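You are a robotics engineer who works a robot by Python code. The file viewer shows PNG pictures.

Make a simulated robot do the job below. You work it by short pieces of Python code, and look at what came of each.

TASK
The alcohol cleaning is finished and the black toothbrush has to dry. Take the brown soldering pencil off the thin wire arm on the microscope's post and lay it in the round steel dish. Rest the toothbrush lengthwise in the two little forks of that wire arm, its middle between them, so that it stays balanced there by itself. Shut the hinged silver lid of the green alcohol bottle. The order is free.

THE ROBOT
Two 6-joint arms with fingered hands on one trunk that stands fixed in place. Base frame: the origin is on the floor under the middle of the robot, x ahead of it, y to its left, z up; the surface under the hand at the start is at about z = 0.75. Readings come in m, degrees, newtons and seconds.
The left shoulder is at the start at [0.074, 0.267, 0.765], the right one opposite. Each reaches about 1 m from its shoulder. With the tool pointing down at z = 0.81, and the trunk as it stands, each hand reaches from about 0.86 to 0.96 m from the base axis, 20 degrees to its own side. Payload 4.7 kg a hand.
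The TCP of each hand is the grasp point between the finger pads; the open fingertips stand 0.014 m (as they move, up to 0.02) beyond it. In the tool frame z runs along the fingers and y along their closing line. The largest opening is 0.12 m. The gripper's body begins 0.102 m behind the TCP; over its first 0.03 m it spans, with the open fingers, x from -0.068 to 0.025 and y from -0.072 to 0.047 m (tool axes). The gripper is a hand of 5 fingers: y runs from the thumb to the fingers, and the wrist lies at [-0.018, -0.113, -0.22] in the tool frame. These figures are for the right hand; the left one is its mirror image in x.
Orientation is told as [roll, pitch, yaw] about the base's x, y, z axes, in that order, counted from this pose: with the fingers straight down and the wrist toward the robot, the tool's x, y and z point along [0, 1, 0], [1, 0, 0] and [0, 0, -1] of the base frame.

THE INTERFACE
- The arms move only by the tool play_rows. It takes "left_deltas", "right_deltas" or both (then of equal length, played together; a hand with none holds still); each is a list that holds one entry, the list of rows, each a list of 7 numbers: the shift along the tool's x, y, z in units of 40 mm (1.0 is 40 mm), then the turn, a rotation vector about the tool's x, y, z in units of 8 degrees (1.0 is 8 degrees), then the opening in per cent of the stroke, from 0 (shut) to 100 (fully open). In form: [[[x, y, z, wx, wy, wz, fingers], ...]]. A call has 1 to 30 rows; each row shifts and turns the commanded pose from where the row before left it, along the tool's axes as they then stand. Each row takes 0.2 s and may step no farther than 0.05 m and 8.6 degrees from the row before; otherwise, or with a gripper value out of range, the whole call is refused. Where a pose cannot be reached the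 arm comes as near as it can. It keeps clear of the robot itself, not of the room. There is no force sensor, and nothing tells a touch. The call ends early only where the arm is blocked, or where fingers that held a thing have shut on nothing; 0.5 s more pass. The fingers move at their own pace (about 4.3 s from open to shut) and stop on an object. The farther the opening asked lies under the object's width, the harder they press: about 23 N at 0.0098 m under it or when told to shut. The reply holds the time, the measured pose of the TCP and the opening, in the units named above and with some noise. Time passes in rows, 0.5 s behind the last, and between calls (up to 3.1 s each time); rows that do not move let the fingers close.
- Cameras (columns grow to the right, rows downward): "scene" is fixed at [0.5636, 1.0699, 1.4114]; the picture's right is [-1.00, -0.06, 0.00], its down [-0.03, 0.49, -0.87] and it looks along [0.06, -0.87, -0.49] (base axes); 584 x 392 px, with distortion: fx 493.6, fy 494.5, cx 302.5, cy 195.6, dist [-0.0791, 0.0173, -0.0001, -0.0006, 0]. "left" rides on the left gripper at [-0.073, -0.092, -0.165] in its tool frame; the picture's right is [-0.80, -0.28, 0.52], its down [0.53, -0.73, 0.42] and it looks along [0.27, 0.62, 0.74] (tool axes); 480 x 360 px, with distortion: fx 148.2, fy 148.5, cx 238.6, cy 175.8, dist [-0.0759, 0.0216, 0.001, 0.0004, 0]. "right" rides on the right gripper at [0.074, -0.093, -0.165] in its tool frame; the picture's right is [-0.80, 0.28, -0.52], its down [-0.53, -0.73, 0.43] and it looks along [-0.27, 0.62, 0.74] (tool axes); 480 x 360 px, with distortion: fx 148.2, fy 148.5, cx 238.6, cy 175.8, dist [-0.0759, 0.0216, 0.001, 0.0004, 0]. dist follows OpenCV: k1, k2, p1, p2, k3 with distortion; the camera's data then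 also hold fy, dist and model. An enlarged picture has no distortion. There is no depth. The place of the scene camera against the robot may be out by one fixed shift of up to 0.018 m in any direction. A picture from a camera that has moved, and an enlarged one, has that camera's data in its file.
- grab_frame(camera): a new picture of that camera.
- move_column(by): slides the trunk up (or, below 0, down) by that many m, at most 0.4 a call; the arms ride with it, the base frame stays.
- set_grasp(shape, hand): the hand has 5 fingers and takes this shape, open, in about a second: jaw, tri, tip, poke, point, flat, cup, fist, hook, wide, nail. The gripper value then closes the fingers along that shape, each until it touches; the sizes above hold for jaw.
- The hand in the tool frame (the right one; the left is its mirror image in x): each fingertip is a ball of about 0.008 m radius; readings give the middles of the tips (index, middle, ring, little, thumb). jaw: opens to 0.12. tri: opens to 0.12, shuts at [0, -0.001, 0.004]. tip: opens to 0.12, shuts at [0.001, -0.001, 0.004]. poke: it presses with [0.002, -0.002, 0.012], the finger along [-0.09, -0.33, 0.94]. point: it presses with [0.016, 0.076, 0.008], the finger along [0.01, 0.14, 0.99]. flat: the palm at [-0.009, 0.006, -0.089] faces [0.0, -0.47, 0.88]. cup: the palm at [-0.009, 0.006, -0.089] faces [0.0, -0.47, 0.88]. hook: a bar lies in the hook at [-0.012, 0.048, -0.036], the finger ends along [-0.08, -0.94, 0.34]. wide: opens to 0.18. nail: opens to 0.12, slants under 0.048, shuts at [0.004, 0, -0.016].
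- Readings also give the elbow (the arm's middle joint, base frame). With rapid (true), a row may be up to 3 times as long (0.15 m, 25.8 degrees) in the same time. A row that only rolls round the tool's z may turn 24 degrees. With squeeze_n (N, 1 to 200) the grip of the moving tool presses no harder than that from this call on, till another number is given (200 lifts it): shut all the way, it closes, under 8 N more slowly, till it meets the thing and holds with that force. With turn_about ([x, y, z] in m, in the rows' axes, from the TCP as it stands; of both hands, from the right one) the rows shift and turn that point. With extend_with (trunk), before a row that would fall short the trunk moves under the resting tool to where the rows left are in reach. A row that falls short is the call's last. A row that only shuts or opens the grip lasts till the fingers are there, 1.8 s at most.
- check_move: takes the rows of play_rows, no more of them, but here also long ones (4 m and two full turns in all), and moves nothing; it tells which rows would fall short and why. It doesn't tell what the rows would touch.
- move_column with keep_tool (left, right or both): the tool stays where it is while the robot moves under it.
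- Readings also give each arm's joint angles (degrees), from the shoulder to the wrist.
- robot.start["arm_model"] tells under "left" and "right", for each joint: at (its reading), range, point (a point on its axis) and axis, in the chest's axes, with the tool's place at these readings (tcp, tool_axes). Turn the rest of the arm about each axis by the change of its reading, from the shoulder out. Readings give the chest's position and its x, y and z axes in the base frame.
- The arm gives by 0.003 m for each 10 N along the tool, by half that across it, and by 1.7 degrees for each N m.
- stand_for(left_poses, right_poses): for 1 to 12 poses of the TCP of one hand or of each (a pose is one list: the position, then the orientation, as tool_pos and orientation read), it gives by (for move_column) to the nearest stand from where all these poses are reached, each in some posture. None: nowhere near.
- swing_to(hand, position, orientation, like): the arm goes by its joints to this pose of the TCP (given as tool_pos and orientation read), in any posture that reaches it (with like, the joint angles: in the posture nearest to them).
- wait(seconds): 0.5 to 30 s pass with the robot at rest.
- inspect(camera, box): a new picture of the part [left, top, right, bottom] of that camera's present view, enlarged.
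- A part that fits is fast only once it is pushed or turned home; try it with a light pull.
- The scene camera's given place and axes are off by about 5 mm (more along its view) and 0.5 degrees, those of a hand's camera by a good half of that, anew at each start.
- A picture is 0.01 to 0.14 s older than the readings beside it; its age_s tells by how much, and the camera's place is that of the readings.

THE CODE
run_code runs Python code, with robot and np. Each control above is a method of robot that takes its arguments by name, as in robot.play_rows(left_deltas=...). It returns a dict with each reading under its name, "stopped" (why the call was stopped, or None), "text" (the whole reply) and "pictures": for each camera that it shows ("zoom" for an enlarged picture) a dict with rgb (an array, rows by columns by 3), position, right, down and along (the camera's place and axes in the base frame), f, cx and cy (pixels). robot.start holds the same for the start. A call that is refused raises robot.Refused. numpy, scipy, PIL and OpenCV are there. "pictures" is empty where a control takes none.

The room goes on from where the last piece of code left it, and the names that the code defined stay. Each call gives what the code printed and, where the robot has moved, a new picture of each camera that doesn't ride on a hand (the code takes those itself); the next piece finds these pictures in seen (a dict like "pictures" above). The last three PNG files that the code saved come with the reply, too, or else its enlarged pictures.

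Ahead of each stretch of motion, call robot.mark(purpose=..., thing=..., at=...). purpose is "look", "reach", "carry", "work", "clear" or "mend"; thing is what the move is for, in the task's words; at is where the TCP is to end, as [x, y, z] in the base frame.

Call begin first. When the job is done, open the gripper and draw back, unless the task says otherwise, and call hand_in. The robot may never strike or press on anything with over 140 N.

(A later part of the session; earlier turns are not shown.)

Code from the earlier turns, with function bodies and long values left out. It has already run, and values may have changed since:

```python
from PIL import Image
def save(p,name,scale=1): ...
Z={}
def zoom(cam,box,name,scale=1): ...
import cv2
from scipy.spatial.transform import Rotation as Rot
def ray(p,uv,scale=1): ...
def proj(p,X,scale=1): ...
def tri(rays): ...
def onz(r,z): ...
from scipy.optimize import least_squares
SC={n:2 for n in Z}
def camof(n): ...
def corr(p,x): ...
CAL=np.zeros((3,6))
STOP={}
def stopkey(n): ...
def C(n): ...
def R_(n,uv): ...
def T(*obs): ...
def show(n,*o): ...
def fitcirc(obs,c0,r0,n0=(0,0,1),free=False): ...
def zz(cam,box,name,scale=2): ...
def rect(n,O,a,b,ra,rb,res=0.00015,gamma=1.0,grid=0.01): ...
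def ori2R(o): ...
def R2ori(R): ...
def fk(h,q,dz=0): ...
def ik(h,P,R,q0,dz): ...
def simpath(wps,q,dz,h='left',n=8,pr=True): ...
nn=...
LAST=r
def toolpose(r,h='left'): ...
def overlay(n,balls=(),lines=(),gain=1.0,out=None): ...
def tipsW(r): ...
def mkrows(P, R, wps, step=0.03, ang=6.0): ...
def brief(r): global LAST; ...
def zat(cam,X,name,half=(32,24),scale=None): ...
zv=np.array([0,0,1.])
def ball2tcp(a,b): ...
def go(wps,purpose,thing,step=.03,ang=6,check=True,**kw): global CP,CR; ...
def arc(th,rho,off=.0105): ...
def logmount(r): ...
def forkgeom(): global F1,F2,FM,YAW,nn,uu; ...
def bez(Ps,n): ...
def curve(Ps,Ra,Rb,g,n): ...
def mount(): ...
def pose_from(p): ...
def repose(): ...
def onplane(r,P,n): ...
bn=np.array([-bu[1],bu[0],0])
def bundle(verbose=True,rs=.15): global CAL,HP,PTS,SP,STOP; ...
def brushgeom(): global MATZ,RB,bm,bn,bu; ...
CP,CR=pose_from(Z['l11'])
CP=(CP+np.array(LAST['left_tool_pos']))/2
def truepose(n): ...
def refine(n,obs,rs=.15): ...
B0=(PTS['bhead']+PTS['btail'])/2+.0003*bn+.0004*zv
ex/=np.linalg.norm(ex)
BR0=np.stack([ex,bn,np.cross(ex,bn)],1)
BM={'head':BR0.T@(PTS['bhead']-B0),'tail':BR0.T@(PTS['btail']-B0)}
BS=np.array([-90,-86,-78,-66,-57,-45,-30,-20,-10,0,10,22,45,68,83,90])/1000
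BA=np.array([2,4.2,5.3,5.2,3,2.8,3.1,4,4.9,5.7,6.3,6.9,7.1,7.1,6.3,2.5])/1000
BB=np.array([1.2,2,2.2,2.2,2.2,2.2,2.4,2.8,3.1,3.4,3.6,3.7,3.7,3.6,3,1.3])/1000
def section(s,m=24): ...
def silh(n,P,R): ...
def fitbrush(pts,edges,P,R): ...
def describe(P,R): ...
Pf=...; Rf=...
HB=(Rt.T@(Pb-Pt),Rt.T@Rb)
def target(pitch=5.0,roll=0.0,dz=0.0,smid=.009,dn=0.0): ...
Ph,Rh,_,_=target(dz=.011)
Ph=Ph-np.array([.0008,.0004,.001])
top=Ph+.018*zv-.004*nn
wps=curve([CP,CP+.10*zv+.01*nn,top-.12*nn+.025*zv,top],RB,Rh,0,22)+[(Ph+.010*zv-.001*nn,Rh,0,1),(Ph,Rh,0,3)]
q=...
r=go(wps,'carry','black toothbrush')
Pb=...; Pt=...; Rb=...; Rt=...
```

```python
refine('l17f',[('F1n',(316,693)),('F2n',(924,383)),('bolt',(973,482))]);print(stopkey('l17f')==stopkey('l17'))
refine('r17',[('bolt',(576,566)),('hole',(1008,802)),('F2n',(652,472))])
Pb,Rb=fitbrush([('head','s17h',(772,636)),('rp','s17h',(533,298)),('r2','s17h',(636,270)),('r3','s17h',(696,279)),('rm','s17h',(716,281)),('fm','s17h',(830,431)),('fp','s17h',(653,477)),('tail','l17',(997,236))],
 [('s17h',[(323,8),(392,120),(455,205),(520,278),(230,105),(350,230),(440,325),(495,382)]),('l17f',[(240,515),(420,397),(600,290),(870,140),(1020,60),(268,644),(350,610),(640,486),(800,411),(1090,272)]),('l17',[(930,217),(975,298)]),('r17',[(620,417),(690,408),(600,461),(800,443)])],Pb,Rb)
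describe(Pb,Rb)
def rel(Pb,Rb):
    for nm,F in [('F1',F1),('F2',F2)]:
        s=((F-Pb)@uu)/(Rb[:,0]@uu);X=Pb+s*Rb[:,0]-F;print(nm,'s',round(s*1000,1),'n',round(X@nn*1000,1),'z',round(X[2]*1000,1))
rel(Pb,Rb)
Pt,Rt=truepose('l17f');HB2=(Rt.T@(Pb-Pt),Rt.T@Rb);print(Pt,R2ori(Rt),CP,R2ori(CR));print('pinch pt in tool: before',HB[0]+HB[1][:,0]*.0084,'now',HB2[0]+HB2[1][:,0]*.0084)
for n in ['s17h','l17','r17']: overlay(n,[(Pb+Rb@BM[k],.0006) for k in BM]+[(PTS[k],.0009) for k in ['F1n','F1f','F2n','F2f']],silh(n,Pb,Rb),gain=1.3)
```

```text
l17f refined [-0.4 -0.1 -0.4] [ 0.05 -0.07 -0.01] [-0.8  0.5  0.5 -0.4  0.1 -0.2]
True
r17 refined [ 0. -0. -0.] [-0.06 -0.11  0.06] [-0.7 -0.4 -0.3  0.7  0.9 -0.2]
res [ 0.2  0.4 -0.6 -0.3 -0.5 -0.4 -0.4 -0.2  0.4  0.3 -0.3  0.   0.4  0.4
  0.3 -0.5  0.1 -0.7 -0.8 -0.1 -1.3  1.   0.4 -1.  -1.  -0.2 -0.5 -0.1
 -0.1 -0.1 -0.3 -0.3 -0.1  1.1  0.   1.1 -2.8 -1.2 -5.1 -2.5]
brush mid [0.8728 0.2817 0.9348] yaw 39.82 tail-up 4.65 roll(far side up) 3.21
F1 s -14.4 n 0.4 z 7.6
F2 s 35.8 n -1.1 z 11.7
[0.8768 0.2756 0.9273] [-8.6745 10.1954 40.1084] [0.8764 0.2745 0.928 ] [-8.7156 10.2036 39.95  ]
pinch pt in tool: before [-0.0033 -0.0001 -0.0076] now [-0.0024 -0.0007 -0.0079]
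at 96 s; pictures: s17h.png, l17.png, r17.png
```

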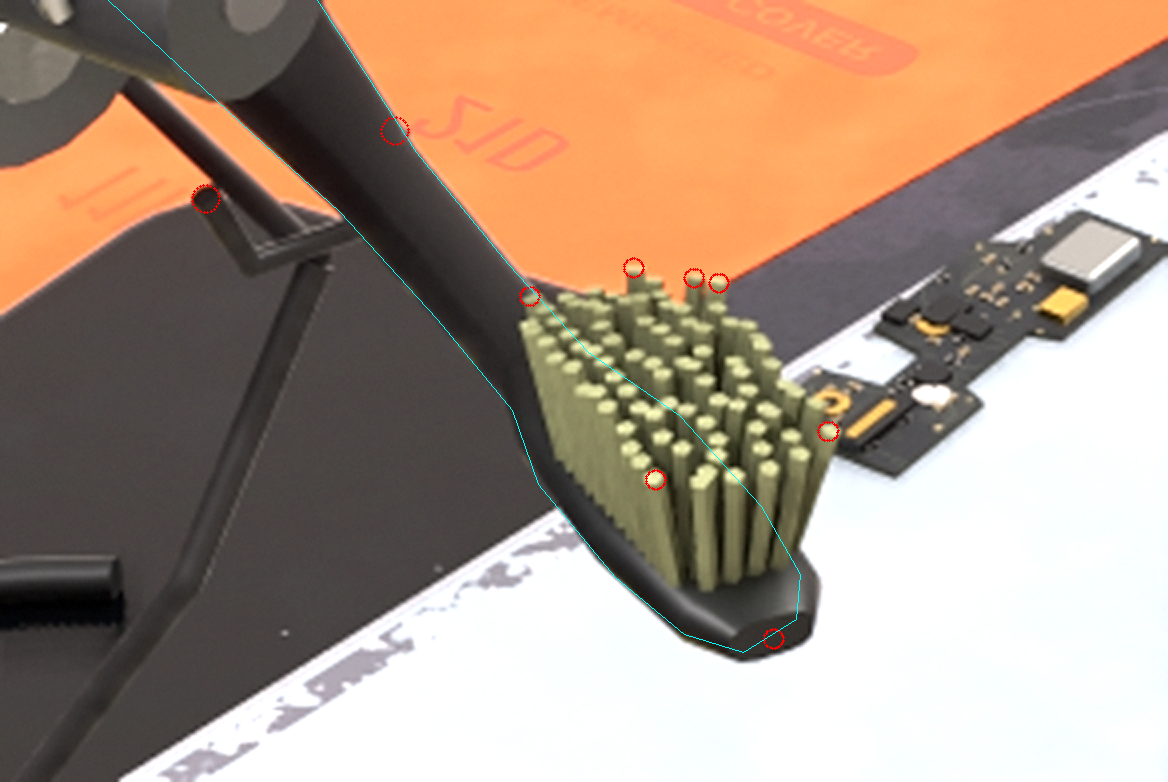

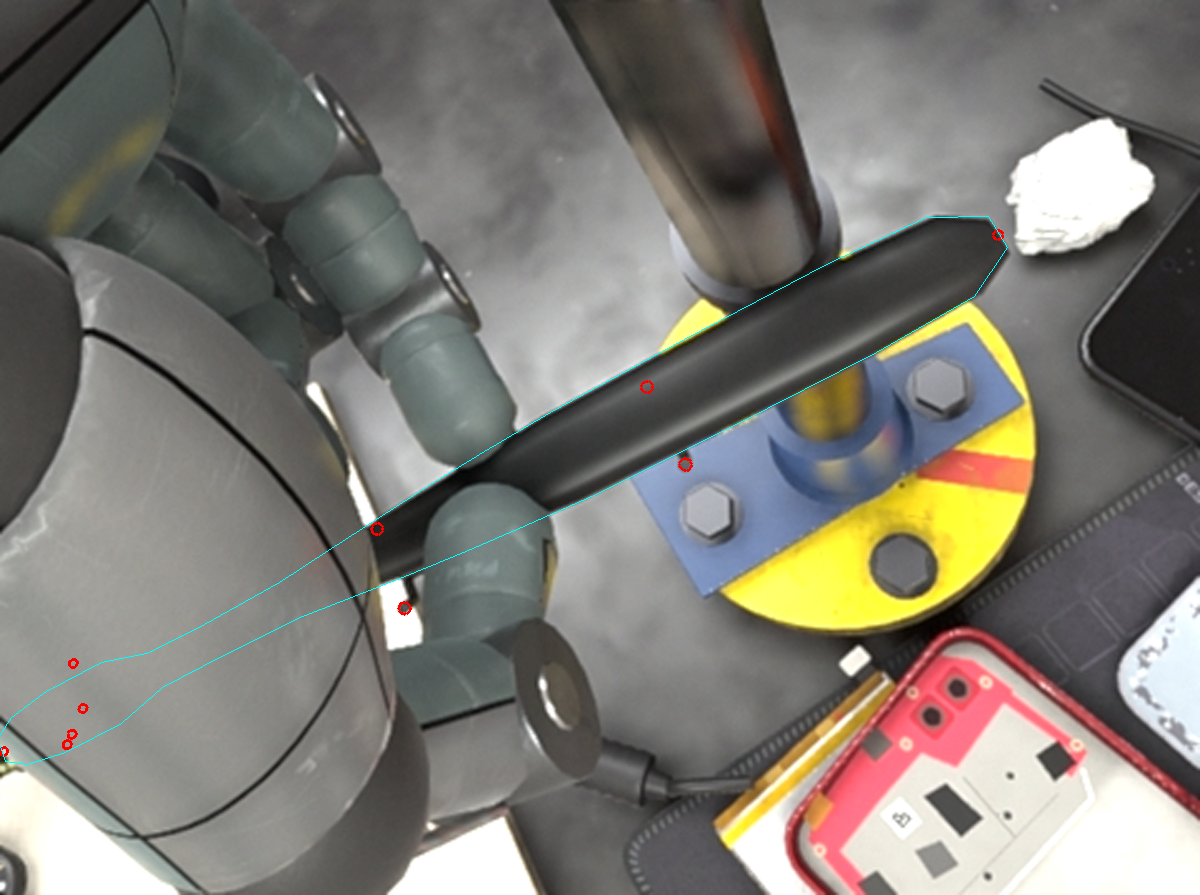

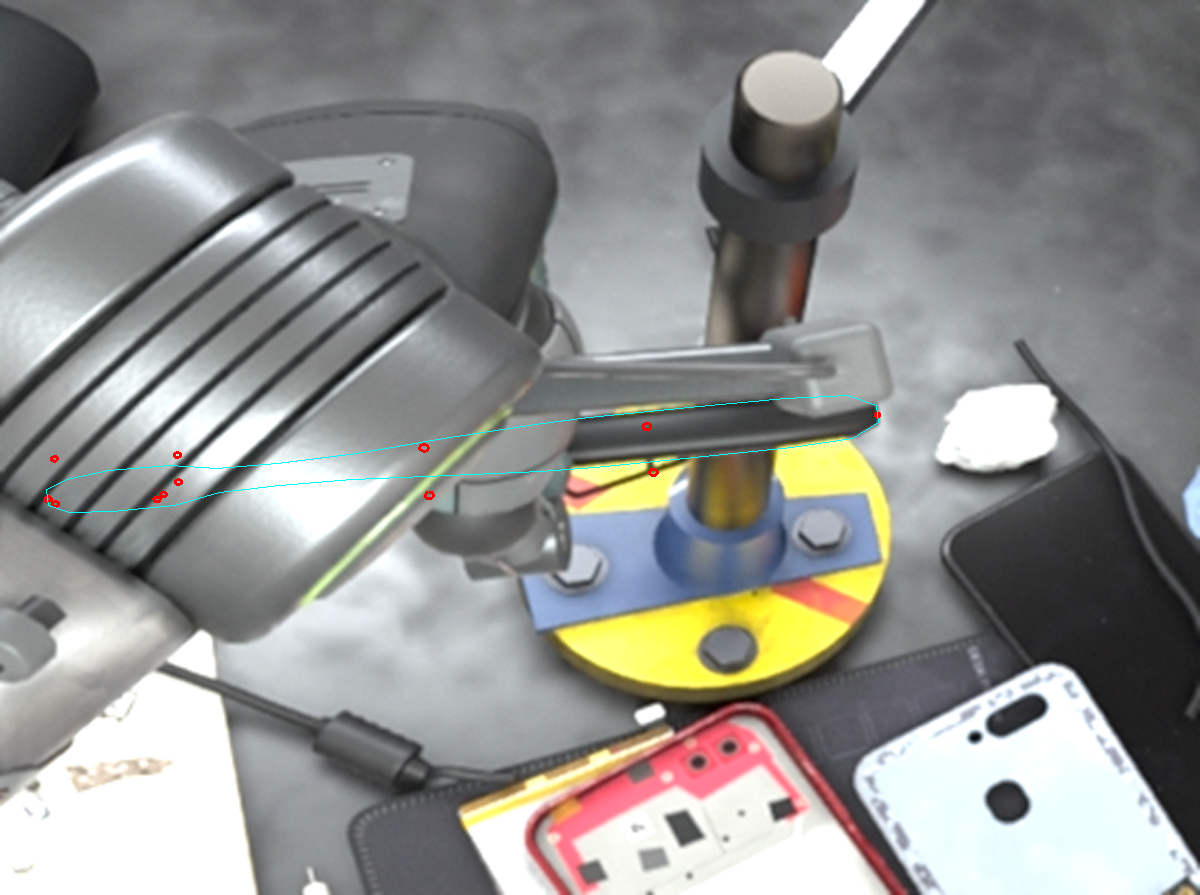

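```python
HB=HB2
Pg,Rg,Pbg,Rbg=target(pitch=5.4,roll=1.5,dz=.0007,smid=.010);rel(Pbg,Rbg)
P1=CP+(Pg-Pt);R1=Rg@Rt.T@CR;print(P1-CP,R2ori(R1))
r=go([(P1+.004*zv,R1,0,4),(P1,R1,0,4)],'carry','black toothbrush')
def look(i):
    global Pt,Rt,Pb,Rb
    zat('left',FM+.015*uu+.004*zv,f'l{i}',(68,51));zat('left',FM+.002*uu,f'l{i}f',(32,24));zz('scene',[163,204,208,234],f's{i}')
    Pt,Rt=pose_from(Z[f'l{i}']);Pb,Rb=Pt+Rt@HB[0],Rt@HB[1];describe(Pb,Rb);rel(Pb,Rb)
    for n in [f'l{i}',f'l{i}f',f's{i}']: overlay(n,gain=1.5)
if r: logmount(LAST);look(18)
```

```text
F1 s -15.1 n 0.0 z -1.7
F2 s 35.1 n -0.0 z 3.1
[ 0.0006 -0.0006 -0.0089] [-9.4846 11.9211 41.2894]
t 98.3 stopped None pos [0.8772, 0.2744, 0.9184] ori [-9.6, 11.8, 41.1] w 0.0042 
  tips [-0.0049, 0.01, -0.0149] [-0.0031, -0.0141, -0.0167] q [59.0, 15.2, 0.0, 53.8, 3.5, -88.1, 51.0] elbow [0.4705, 0.3066, 1.0664] chest [0.0073, 0.0015, 1.2432]
  rows 8 cmd [0.8769 0.2739 0.9191] [-9.48 11.92 41.29] err mm [ 0.3  0.5 -0.7]
l18 f 505.8 {'tip': (253, 624), 'ofront': (300, 599), 'button': (626, 427), 'F1n': (387, 603), 'F1f': (360, 520), 'F2n': (683, 461), 'F2f': (645, 379), 'red': (813, 349), 'bolt': (700, 496)}
l18f f 1095.4 {'tip': (4, 747), 'ofront': (107, 693), 'button': (813, 320), 'F1n': (296, 702), 'F1f': (238, 522), 'F2n': (937, 394), 'F2f': (853, 216), 'bolt': (974, 471)}
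brush mid [0.8738 0.2805 0.9255] yaw 41.09 tail-up 5.63 roll(far side up) 1.62
F1 s -15.9 n -0.0 z -2.1
F2 s 34.4 n -0.4 z 2.8
at 98 s; pictures: scene, l18.png, l18f.png, s18.png
```

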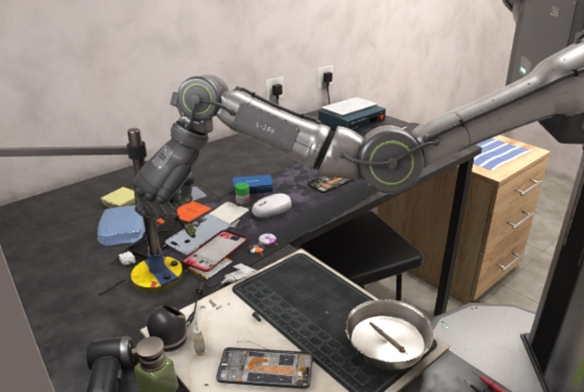

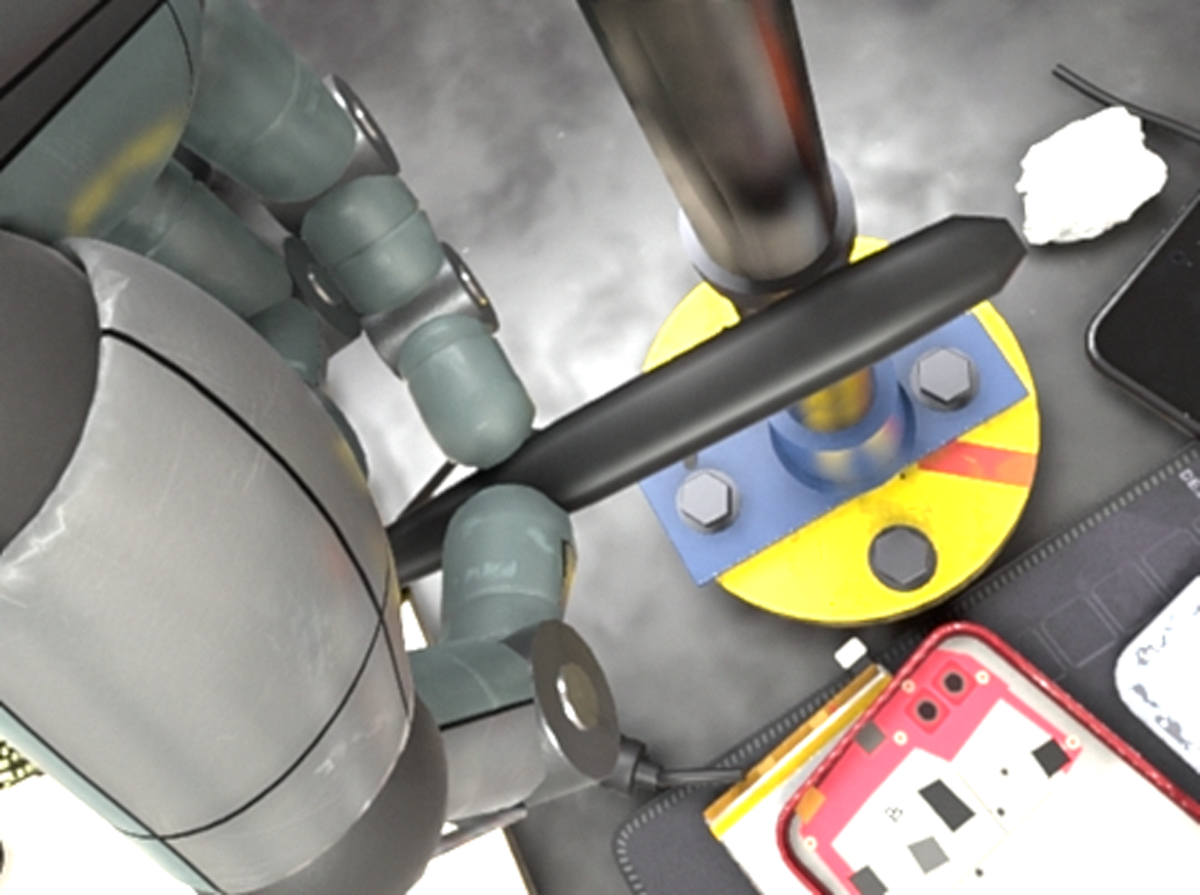

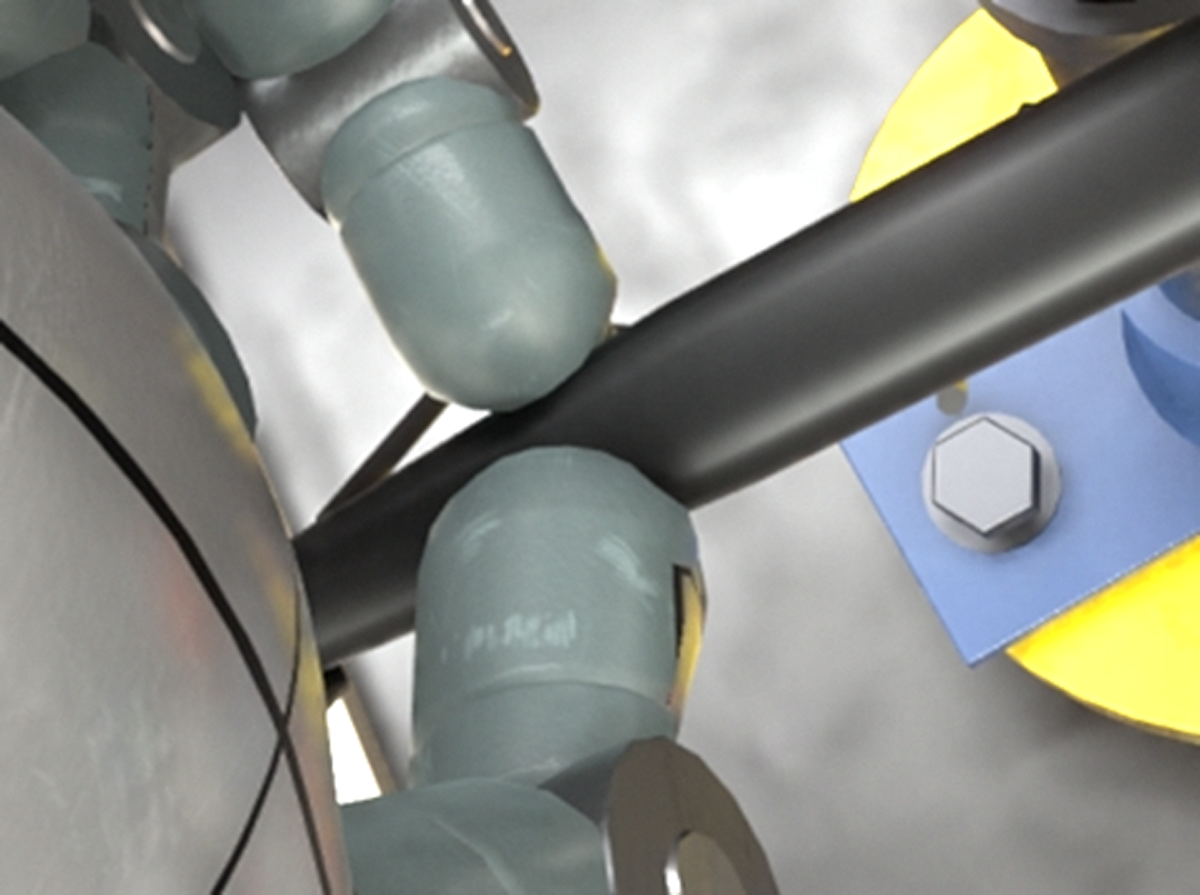

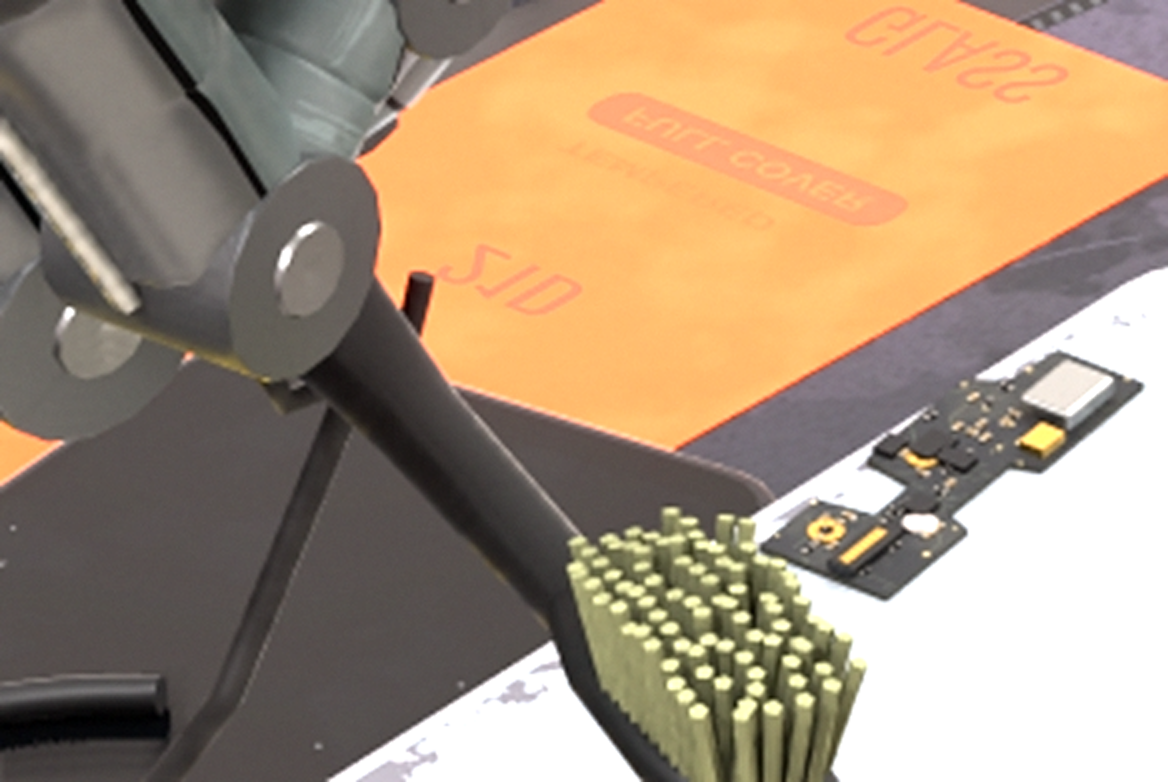

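```python
refine('l18f',[('F2n',(952,401)),('bolt',(983,475))])
Pb,Rb=fitbrush([('rp','s18',(577,542)),('r2','s18',(672,512)),('r3','s18',(726,519)),('rm','s18',(746,522)),('fm','s18',(857,665)),('fp','s18',(697,711)),('tail','l18',(1017,235))],
 [('s18',[(375,280),(440,372),(510,458),(570,522),(305,380),(390,462),(480,553),(540,615)]),('l18f',[(297,536),(480,418),(660,309),(850,203),(1100,70),(325,668),(410,632),(695,508),(840,441),(1150,290)]),('l18',[(950,215),(994,297)])],Pb,Rb)
describe(Pb,Rb);rel(Pb,Rb)
Pt,Rt=truepose('l18f');HB3=(Rt.T@(Pb-Pt),Rt.T@Rb);print(Pt,R2ori(Rt));print(HB3[0]-HB[0],np.degrees(Rot.from_matrix(HB[1].T@HB3[1]).as_rotvec()))
def xsec(Pb,Rb,name='xs.png'):
    im=np.full((400,1000,3),255,np.uint8)
    for j,F in enumerate([F1,F2]):
        f=lambda n,z:(int(250+500*j+n*20000),int(200-z*20000))
        pts=[f(-.007,0),f(-.0048,-.0063),f(.0044,-.0063),f(.007,0)]
        for a,b in zip(pts[:-1],pts[1:]): cv2.line(im,a,b,(90,90,90),36)
        s=((F-Pb)@uu)/(Rb[:,0]@uu);S=section(s,48)@Rb.T+Pb-F
        cv2.polylines(im,[np.array([f(x@nn,x[2]) for x in S],np.int32)],True,(255,0,0),2)
    Image.fromarray(im).save(name)
xsec(Pb,Rb)
```

```text
l18f refined [-0.8 -0.4  0.2] [ 0.02 -0.06  0.  ] [-0.6 -0.3  0.5  0.3]
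res [-0.5 -0.6 -0.5 -0.4 -0.1 -0.1  0.5  0.2  0.1 -0.3  0.5  0.3  0.2 -0.4
 -0.3 -0.   0.1  0.8 -0.3  0.8  0.2 -1.  -0.3 -0.1 -0.1  0.  -0.4 -0.3
 -0.6 -0.8 -0.5  0.6  0.8  0.6]
brush mid [0.8737 0.2812 0.9262] yaw 41.3 tail-up 5.6 roll(far side up) 2.54
F1 s -15.3 n 0.3 z -1.3
F2 s 34.9 n 0.1 z 3.6
[0.878  0.2754 0.9184] [-9.6279 11.7495 41.0578]
[-0.0002 -0.0005 -0.0003] [ 0.9112 -0.0064  0.2095]
at 98 s; pictures: xs.png
```

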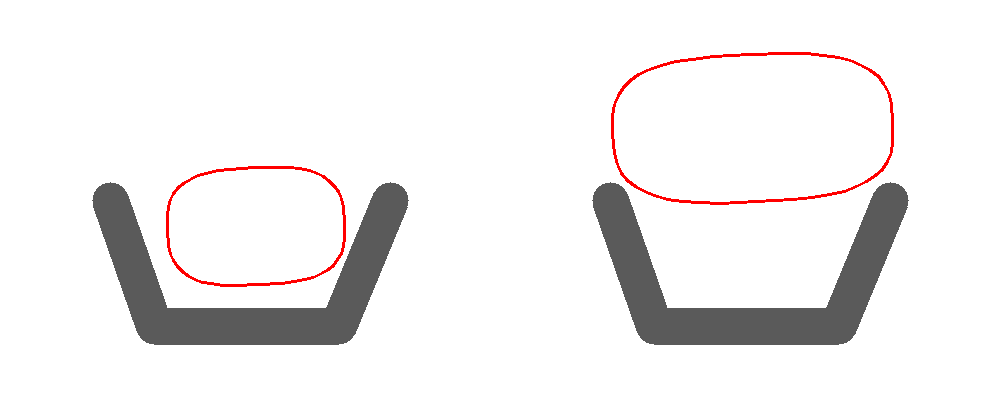

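```python
HB=HB3
r=go([(CP-.0014*zv-.0001*nn,CR,0,2)],'carry','black toothbrush',check=False)
logmount(LAST);look(19)
```

```text
t 99.5 stopped None pos [0.877, 0.2755, 0.9173] ori [-9.7, 11.7, 41.0] w 0.0043 
  tips [-0.0049, 0.01, -0.0149] [-0.0031, -0.0141, -0.0167] q [58.8, 15.2, 0.0, 54.0, 3.5, -88.0, 51.1] elbow [0.4678, 0.3061, 1.0633] chest [0.0071, 0.0014, 1.2432]
  rows 2 cmd [0.8769 0.2738 0.9177] [-9.48 11.92 41.29] err mm [ 0.1  1.7 -0.4]
l19 f 505.8 {'tip': (251, 624), 'ofront': (298, 599), 'button': (626, 427), 'F1n': (386, 604), 'F1f': (359, 520), 'F2n': (683, 461), 'F2f': (644, 379), 'red': (813, 350), 'bolt': (697, 497)}
l19f f 1095.4 {'tip': (2, 748), 'ofront': (105, 694), 'button': (814, 321), 'F1n': (295, 704), 'F1f': (237, 523), 'F2n': (938, 395), 'F2f': (854, 216), 'bolt': (968, 472)}
brush mid [0.8732 0.2814 0.9258] yaw 41.35 tail-up 5.59 roll(far side up) 2.54
F1 s -14.8 n 0.1 z -1.7
F2 s 35.4 n -0.0 z 3.2
at 100 s; pictures: scene, l19.png, l19f.png, s19.png
```

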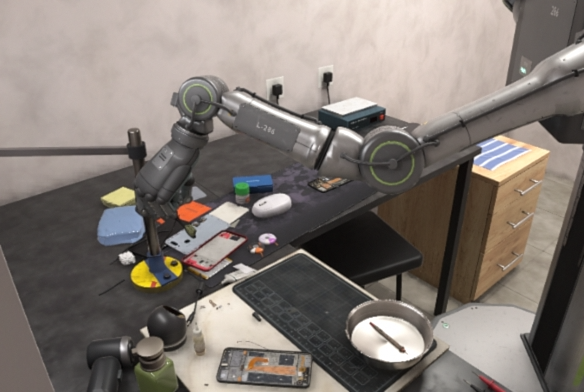

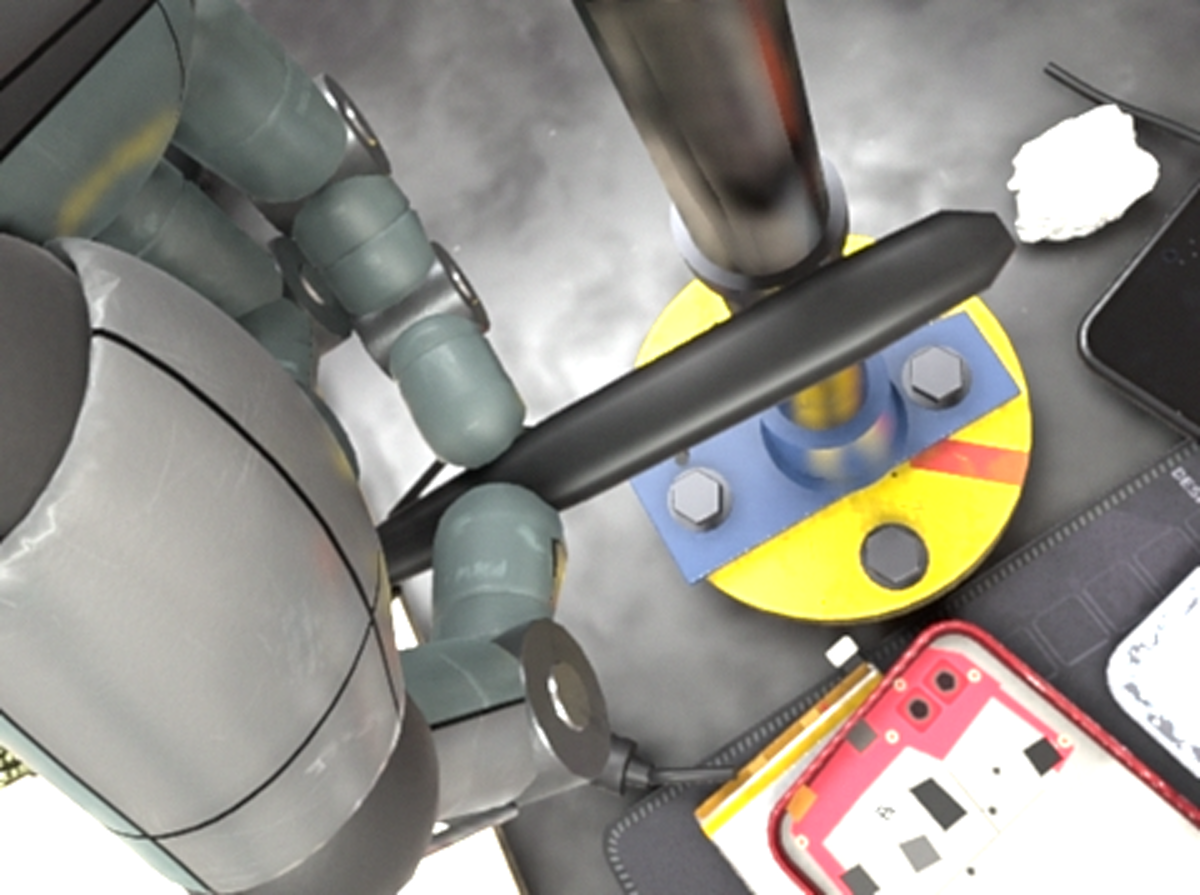

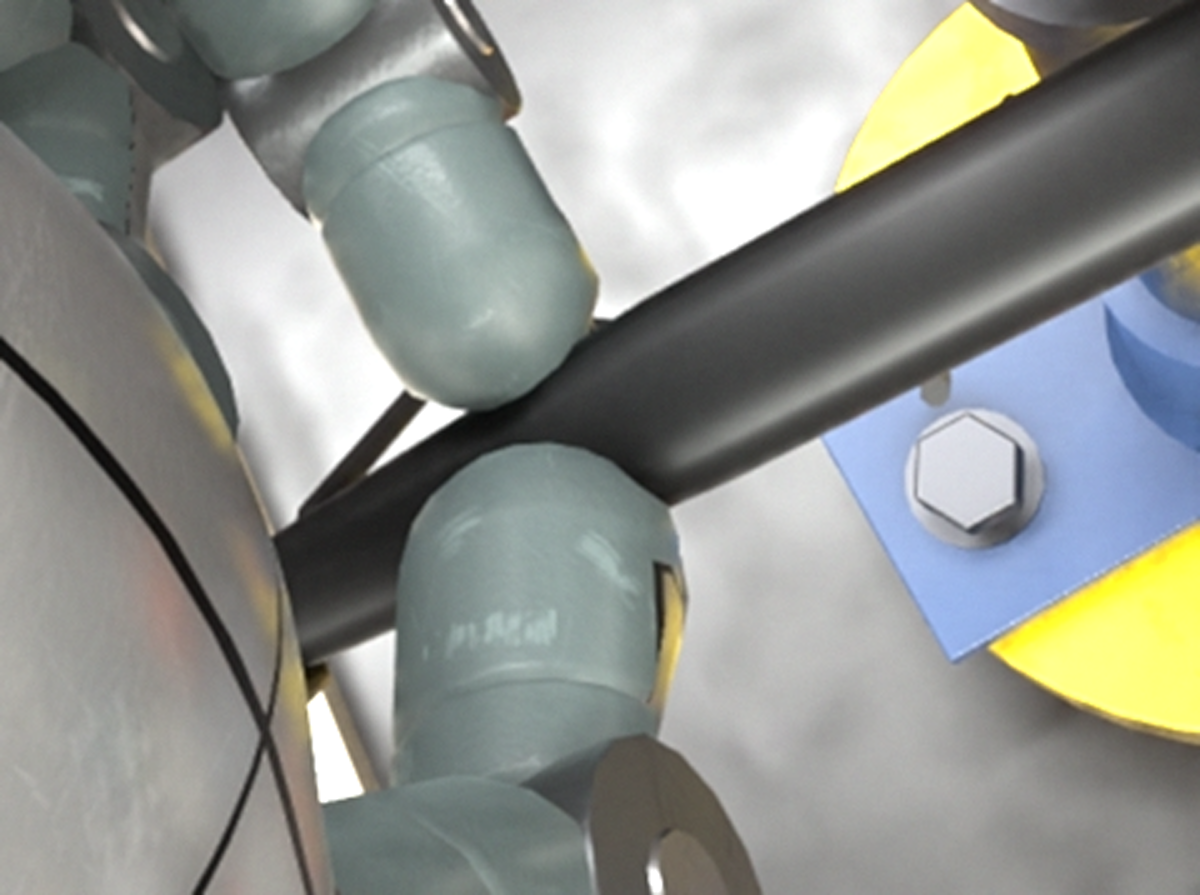

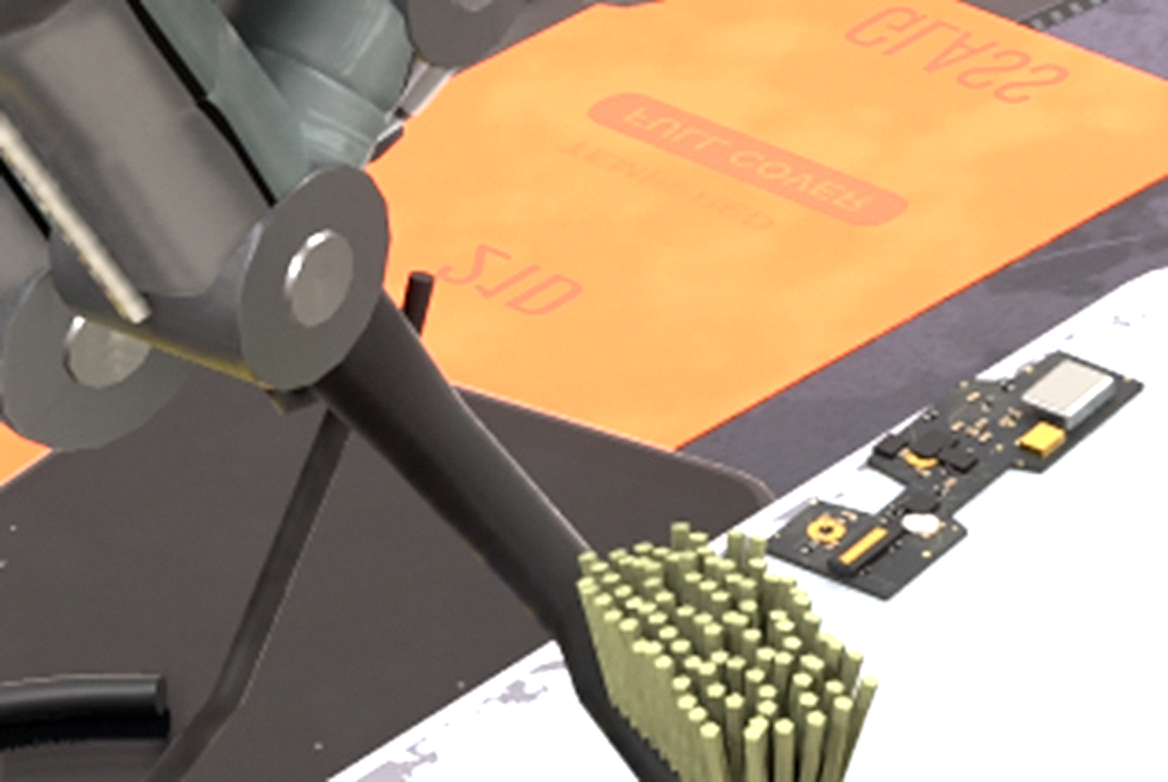

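```python
refine('l19f',[('F2n',(935,392)),('bolt',(966,472))])
Pb,Rb=fitbrush([('rp','s19',(587,557)),('r2','s19',(681,527)),('r3','s19',(736,536)),('rm','s19',(757,540)),('fm','s19',(869,683)),('fp','s19',(710,731)),('tail','l19',(1007,230))],
 [('s19',[(385,292),(442,375),(515,465),(580,537),(313,387),(400,472),(490,563),(548,624)]),('l19f',[(278,534),(460,414),(640,304),(835,194),(1080,59),(307,665),(392,629),(677,504),(821,436),(1135,277)]),('l19',[(940,210),(984,292)])],Pb,Rb)
describe(Pb,Rb);rel(Pb,Rb)
Pt,Rt=truepose('l19f');HB3=(Rt.T@(Pb-Pt),Rt.T@Rb);print(Pt,R2ori(Rt));print(HB3[0]-HB[0],np.degrees(Rot.from_matrix(HB[1].T@HB3[1]).as_rotvec()))
xsec(Pb,Rb)
```

```text
l19f refined [ 0.1  0.3 -0. ] [ 0.05  0.03 -0.01] [ 0.   0.4  0.  -0.5]
res [-0.4 -0.6 -0.3 -0.4  0.  -0.3  0.4 -0.2 -0.   0.   0.3  0.1 -0.  -0.7
 -0.5 -0.4  0.1  0.6 -0.3  0.6 -0.3 -1.5 -0.3  0.  -0.2 -0.1 -0.1 -0.5
 -0.7 -0.6 -0.3  0.1  0.5  0.8]
brush mid [0.8732 0.2813 0.9261] yaw 41.43 tail-up 6.54 roll(far side up) 2.82
F1 s -15.0 n 0.0 z -1.7
F2 s 35.3 n -0.0 z 4.1
[0.8774 0.2754 0.9179] [-9.6691 11.7219 41.081 ]
[-0.0001  0.0001 -0.0004] [ 0.2599 -0.892   0.1378]
at 100 s; pictures: xs.png
```

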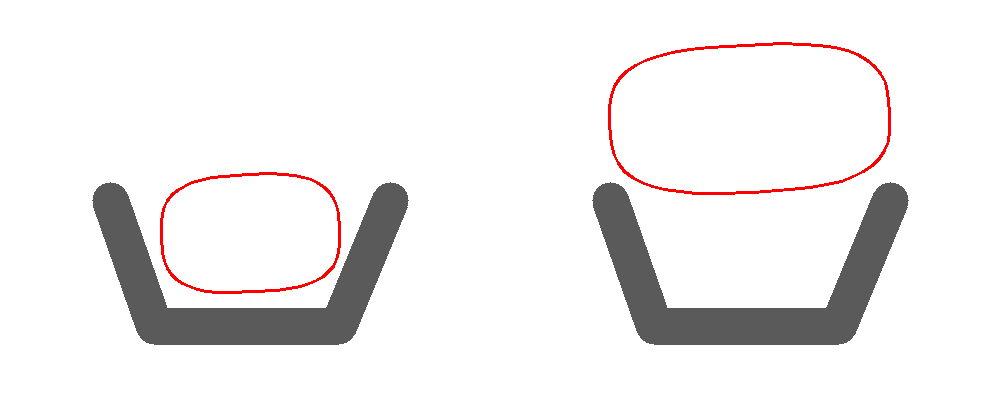

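```python
r=go([(CP,CR,11,2),(CP,CR,15,1),(CP,CR,22,2)],'clear','black toothbrush',check=False)
logmount(LAST);look(20)
```

```text
t 102.1 stopped None pos [0.8759, 0.2738, 0.9163] ori [-9.6, 11.7, 41.0] w 0.0258 
  tips [-0.0034, 0.0223, -0.0141] [-0.0029, -0.0223, -0.0158] q [58.6, 15.1, 0.0, 54.2, 3.4, -88.1, 51.1] elbow [0.4685, 0.3076, 1.0611] chest [0.0073, 0.0015, 1.2431]
  rows 5 cmd [0.8769 0.2738 0.9177] [-9.48 11.92 41.29] err mm [-1.  -0.  -1.4]
l20 f 506.3 {'tip': (244, 628), 'ofront': (292, 603), 'button': (622, 428), 'F1n': (381, 607), 'F1f': (354, 523), 'F2n': (680, 462), 'F2f': (641, 380), 'red': (811, 350), 'bolt': (699, 501)}
l20f f 1095.4 {'tip': (7, 755), 'ofront': (111, 700), 'button': (824, 322), 'F1n': (302, 710), 'F1f': (243, 528), 'F2n': (950, 397), 'F2f': (866, 218), 'bolt': (990, 481)}
brush mid [0.873  0.28   0.9231] yaw 41.34 tail-up 5.64 roll(far side up) 2.47
F1 s -15.7 n -1.0 z -4.4
F2 s 34.5 n -1.1 z 0.5
at 102 s; pictures: scene, l20.png, l20f.png, s20.png
```

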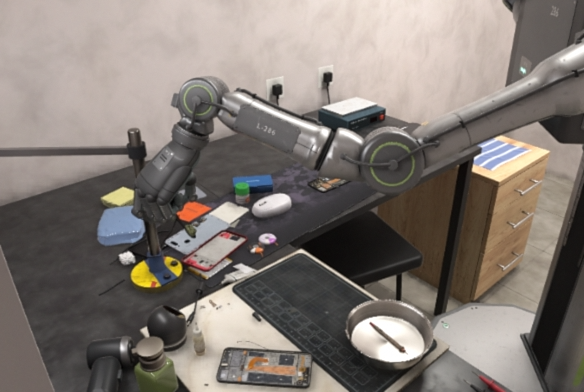

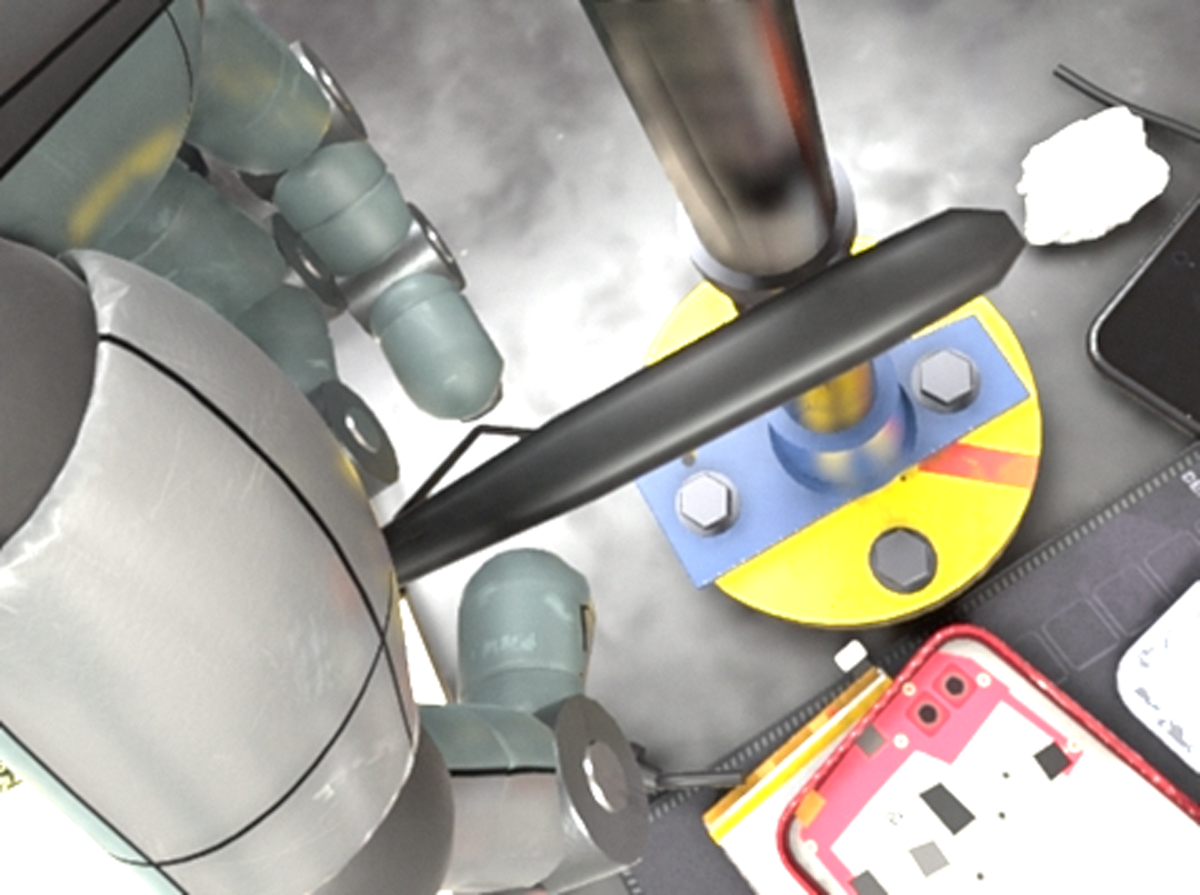

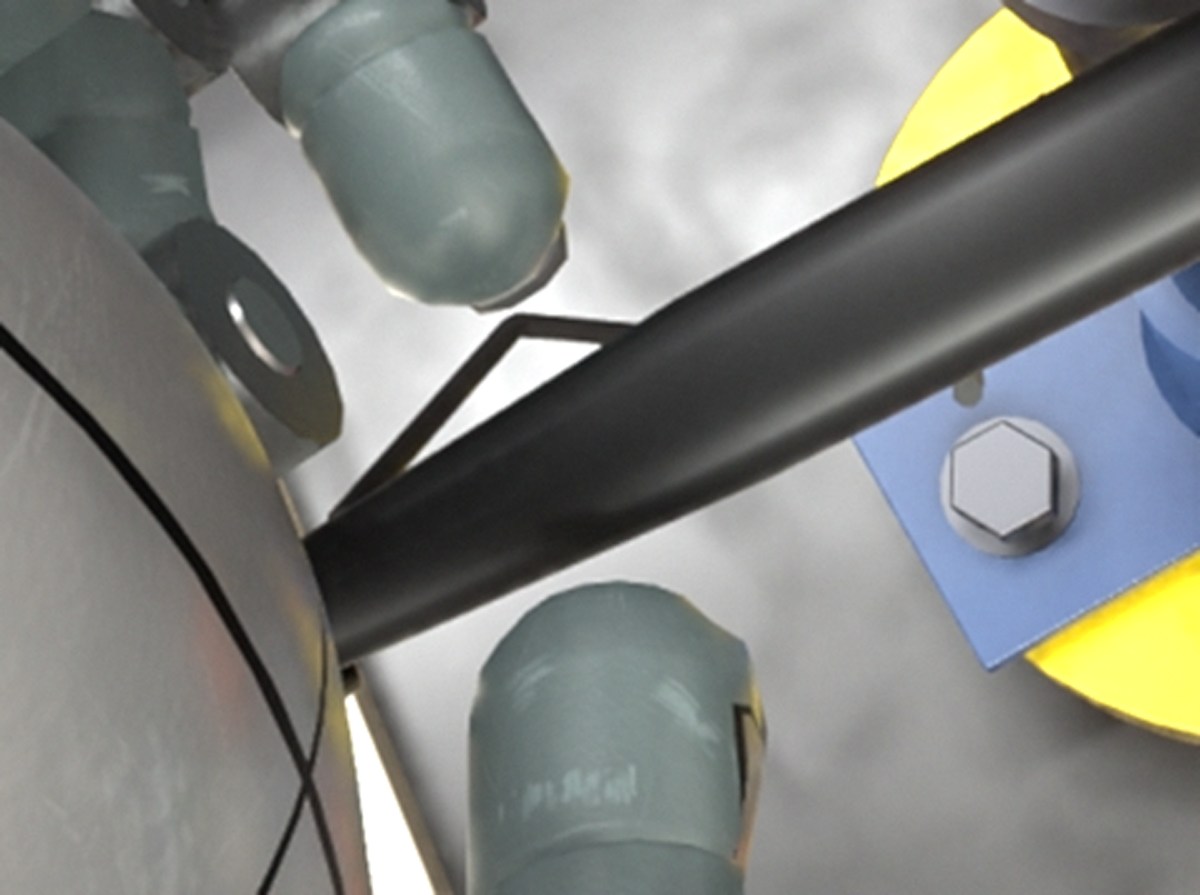

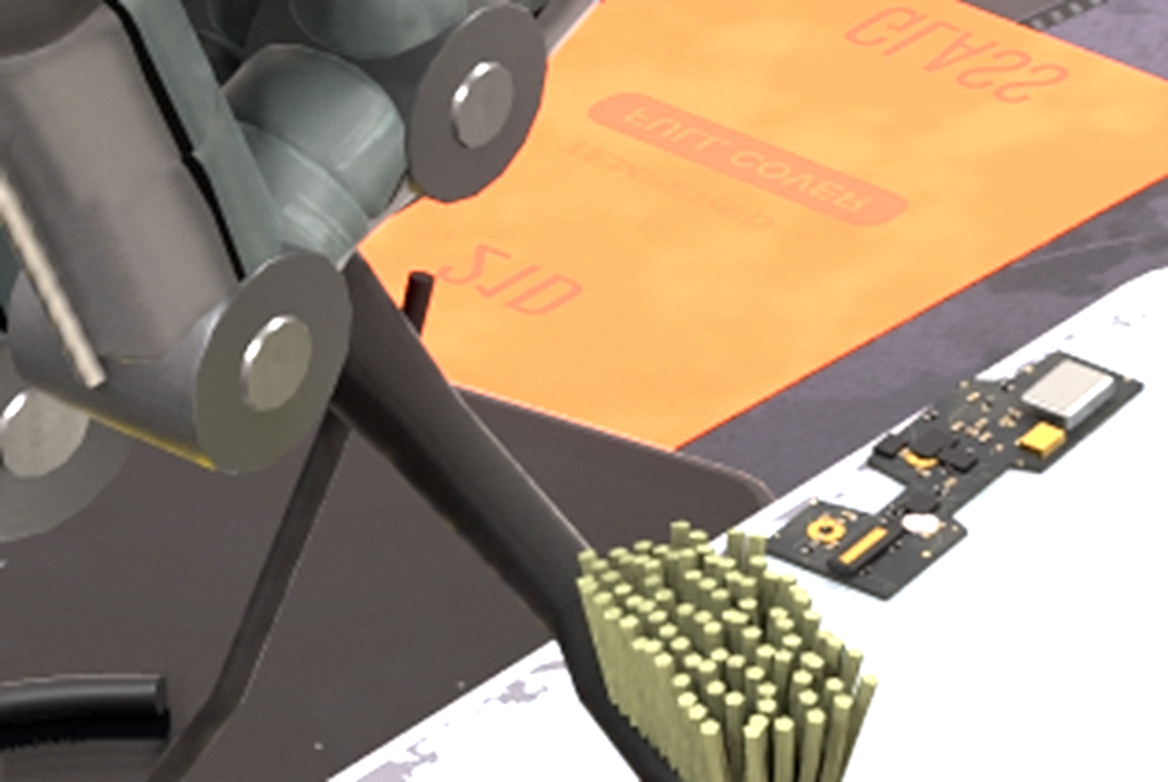

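```python
up=CP+.032*zv;end=FM-.13*nn-.04*uu+.075*zv
cv_=curve([up,up+.04*zv,end+.07*nn,end],CR,ori2R([0,-4,41.5]),22,14)
wps=[(CP+.008*zv,CR,22,2),(up,CR,22,3)]+[(p,R,22 if i<5 else 100,1) for i,(p,R,_,_) in enumerate(cv_)]
wps.append((end,cv_[-1][1],100,1))
r=go(wps,'clear','black toothbrush')
zz('scene',[135,178,215,236],'s21');overlay('s21',gain=1.4)
zat('left',FM-.01*uu,'l21',(84,63));overlay('l21',gain=1.3)
zat('right',FM-.01*uu,'r21',(32,24));overlay('r21',gain=1.3)
```

```text
t 107.3 stopped None pos [0.7554, 0.2198, 1.0001] ori [0.0, -3.9, 41.7] w 0.1135 
  tips [0.0001, 0.0669, 0.0033] [-0.0005, -0.0687, 0.002] q [49.8, 0.8, 0.0, 93.2, -28.9, -112.0, 37.8] elbow [0.4196, 0.2198, 0.9858] chest [0.007, 0.0007, 1.2436]
  rows 20 cmd [0.756  0.2176 1.001 ] [ 0.  -4.  41.5] err mm [-0.6  2.2 -0.9]
l21 f 403.9 {'tip': (500, 517), 'ofront': (521, 503), 'button': (665, 393), 'nozzle': (231, 579), 'flux': (314, 701), 'hole': (1194, 637), 'speck': (295, 769), 'F1n': (559, 492), 'F1f': (548, 465), 'F2n': (693, 406), 'F2f': (676, 379), 'red': (753, 350), 'bolt': (777, 577)}
r21 f 1006.4 {'tip': (446, 468), 'ofront': (488, 463), 'button': (755, 429), 'hole': (1131, 784), 'F1n': (557, 479), 'F1f': (551, 431), 'F2n': (779, 456), 'F2f': (773, 410), 'red': (876, 425), 'bolt': (701, 549)}
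at 111 s; pictures: scene, s21.png, l21.png, r21.png
```

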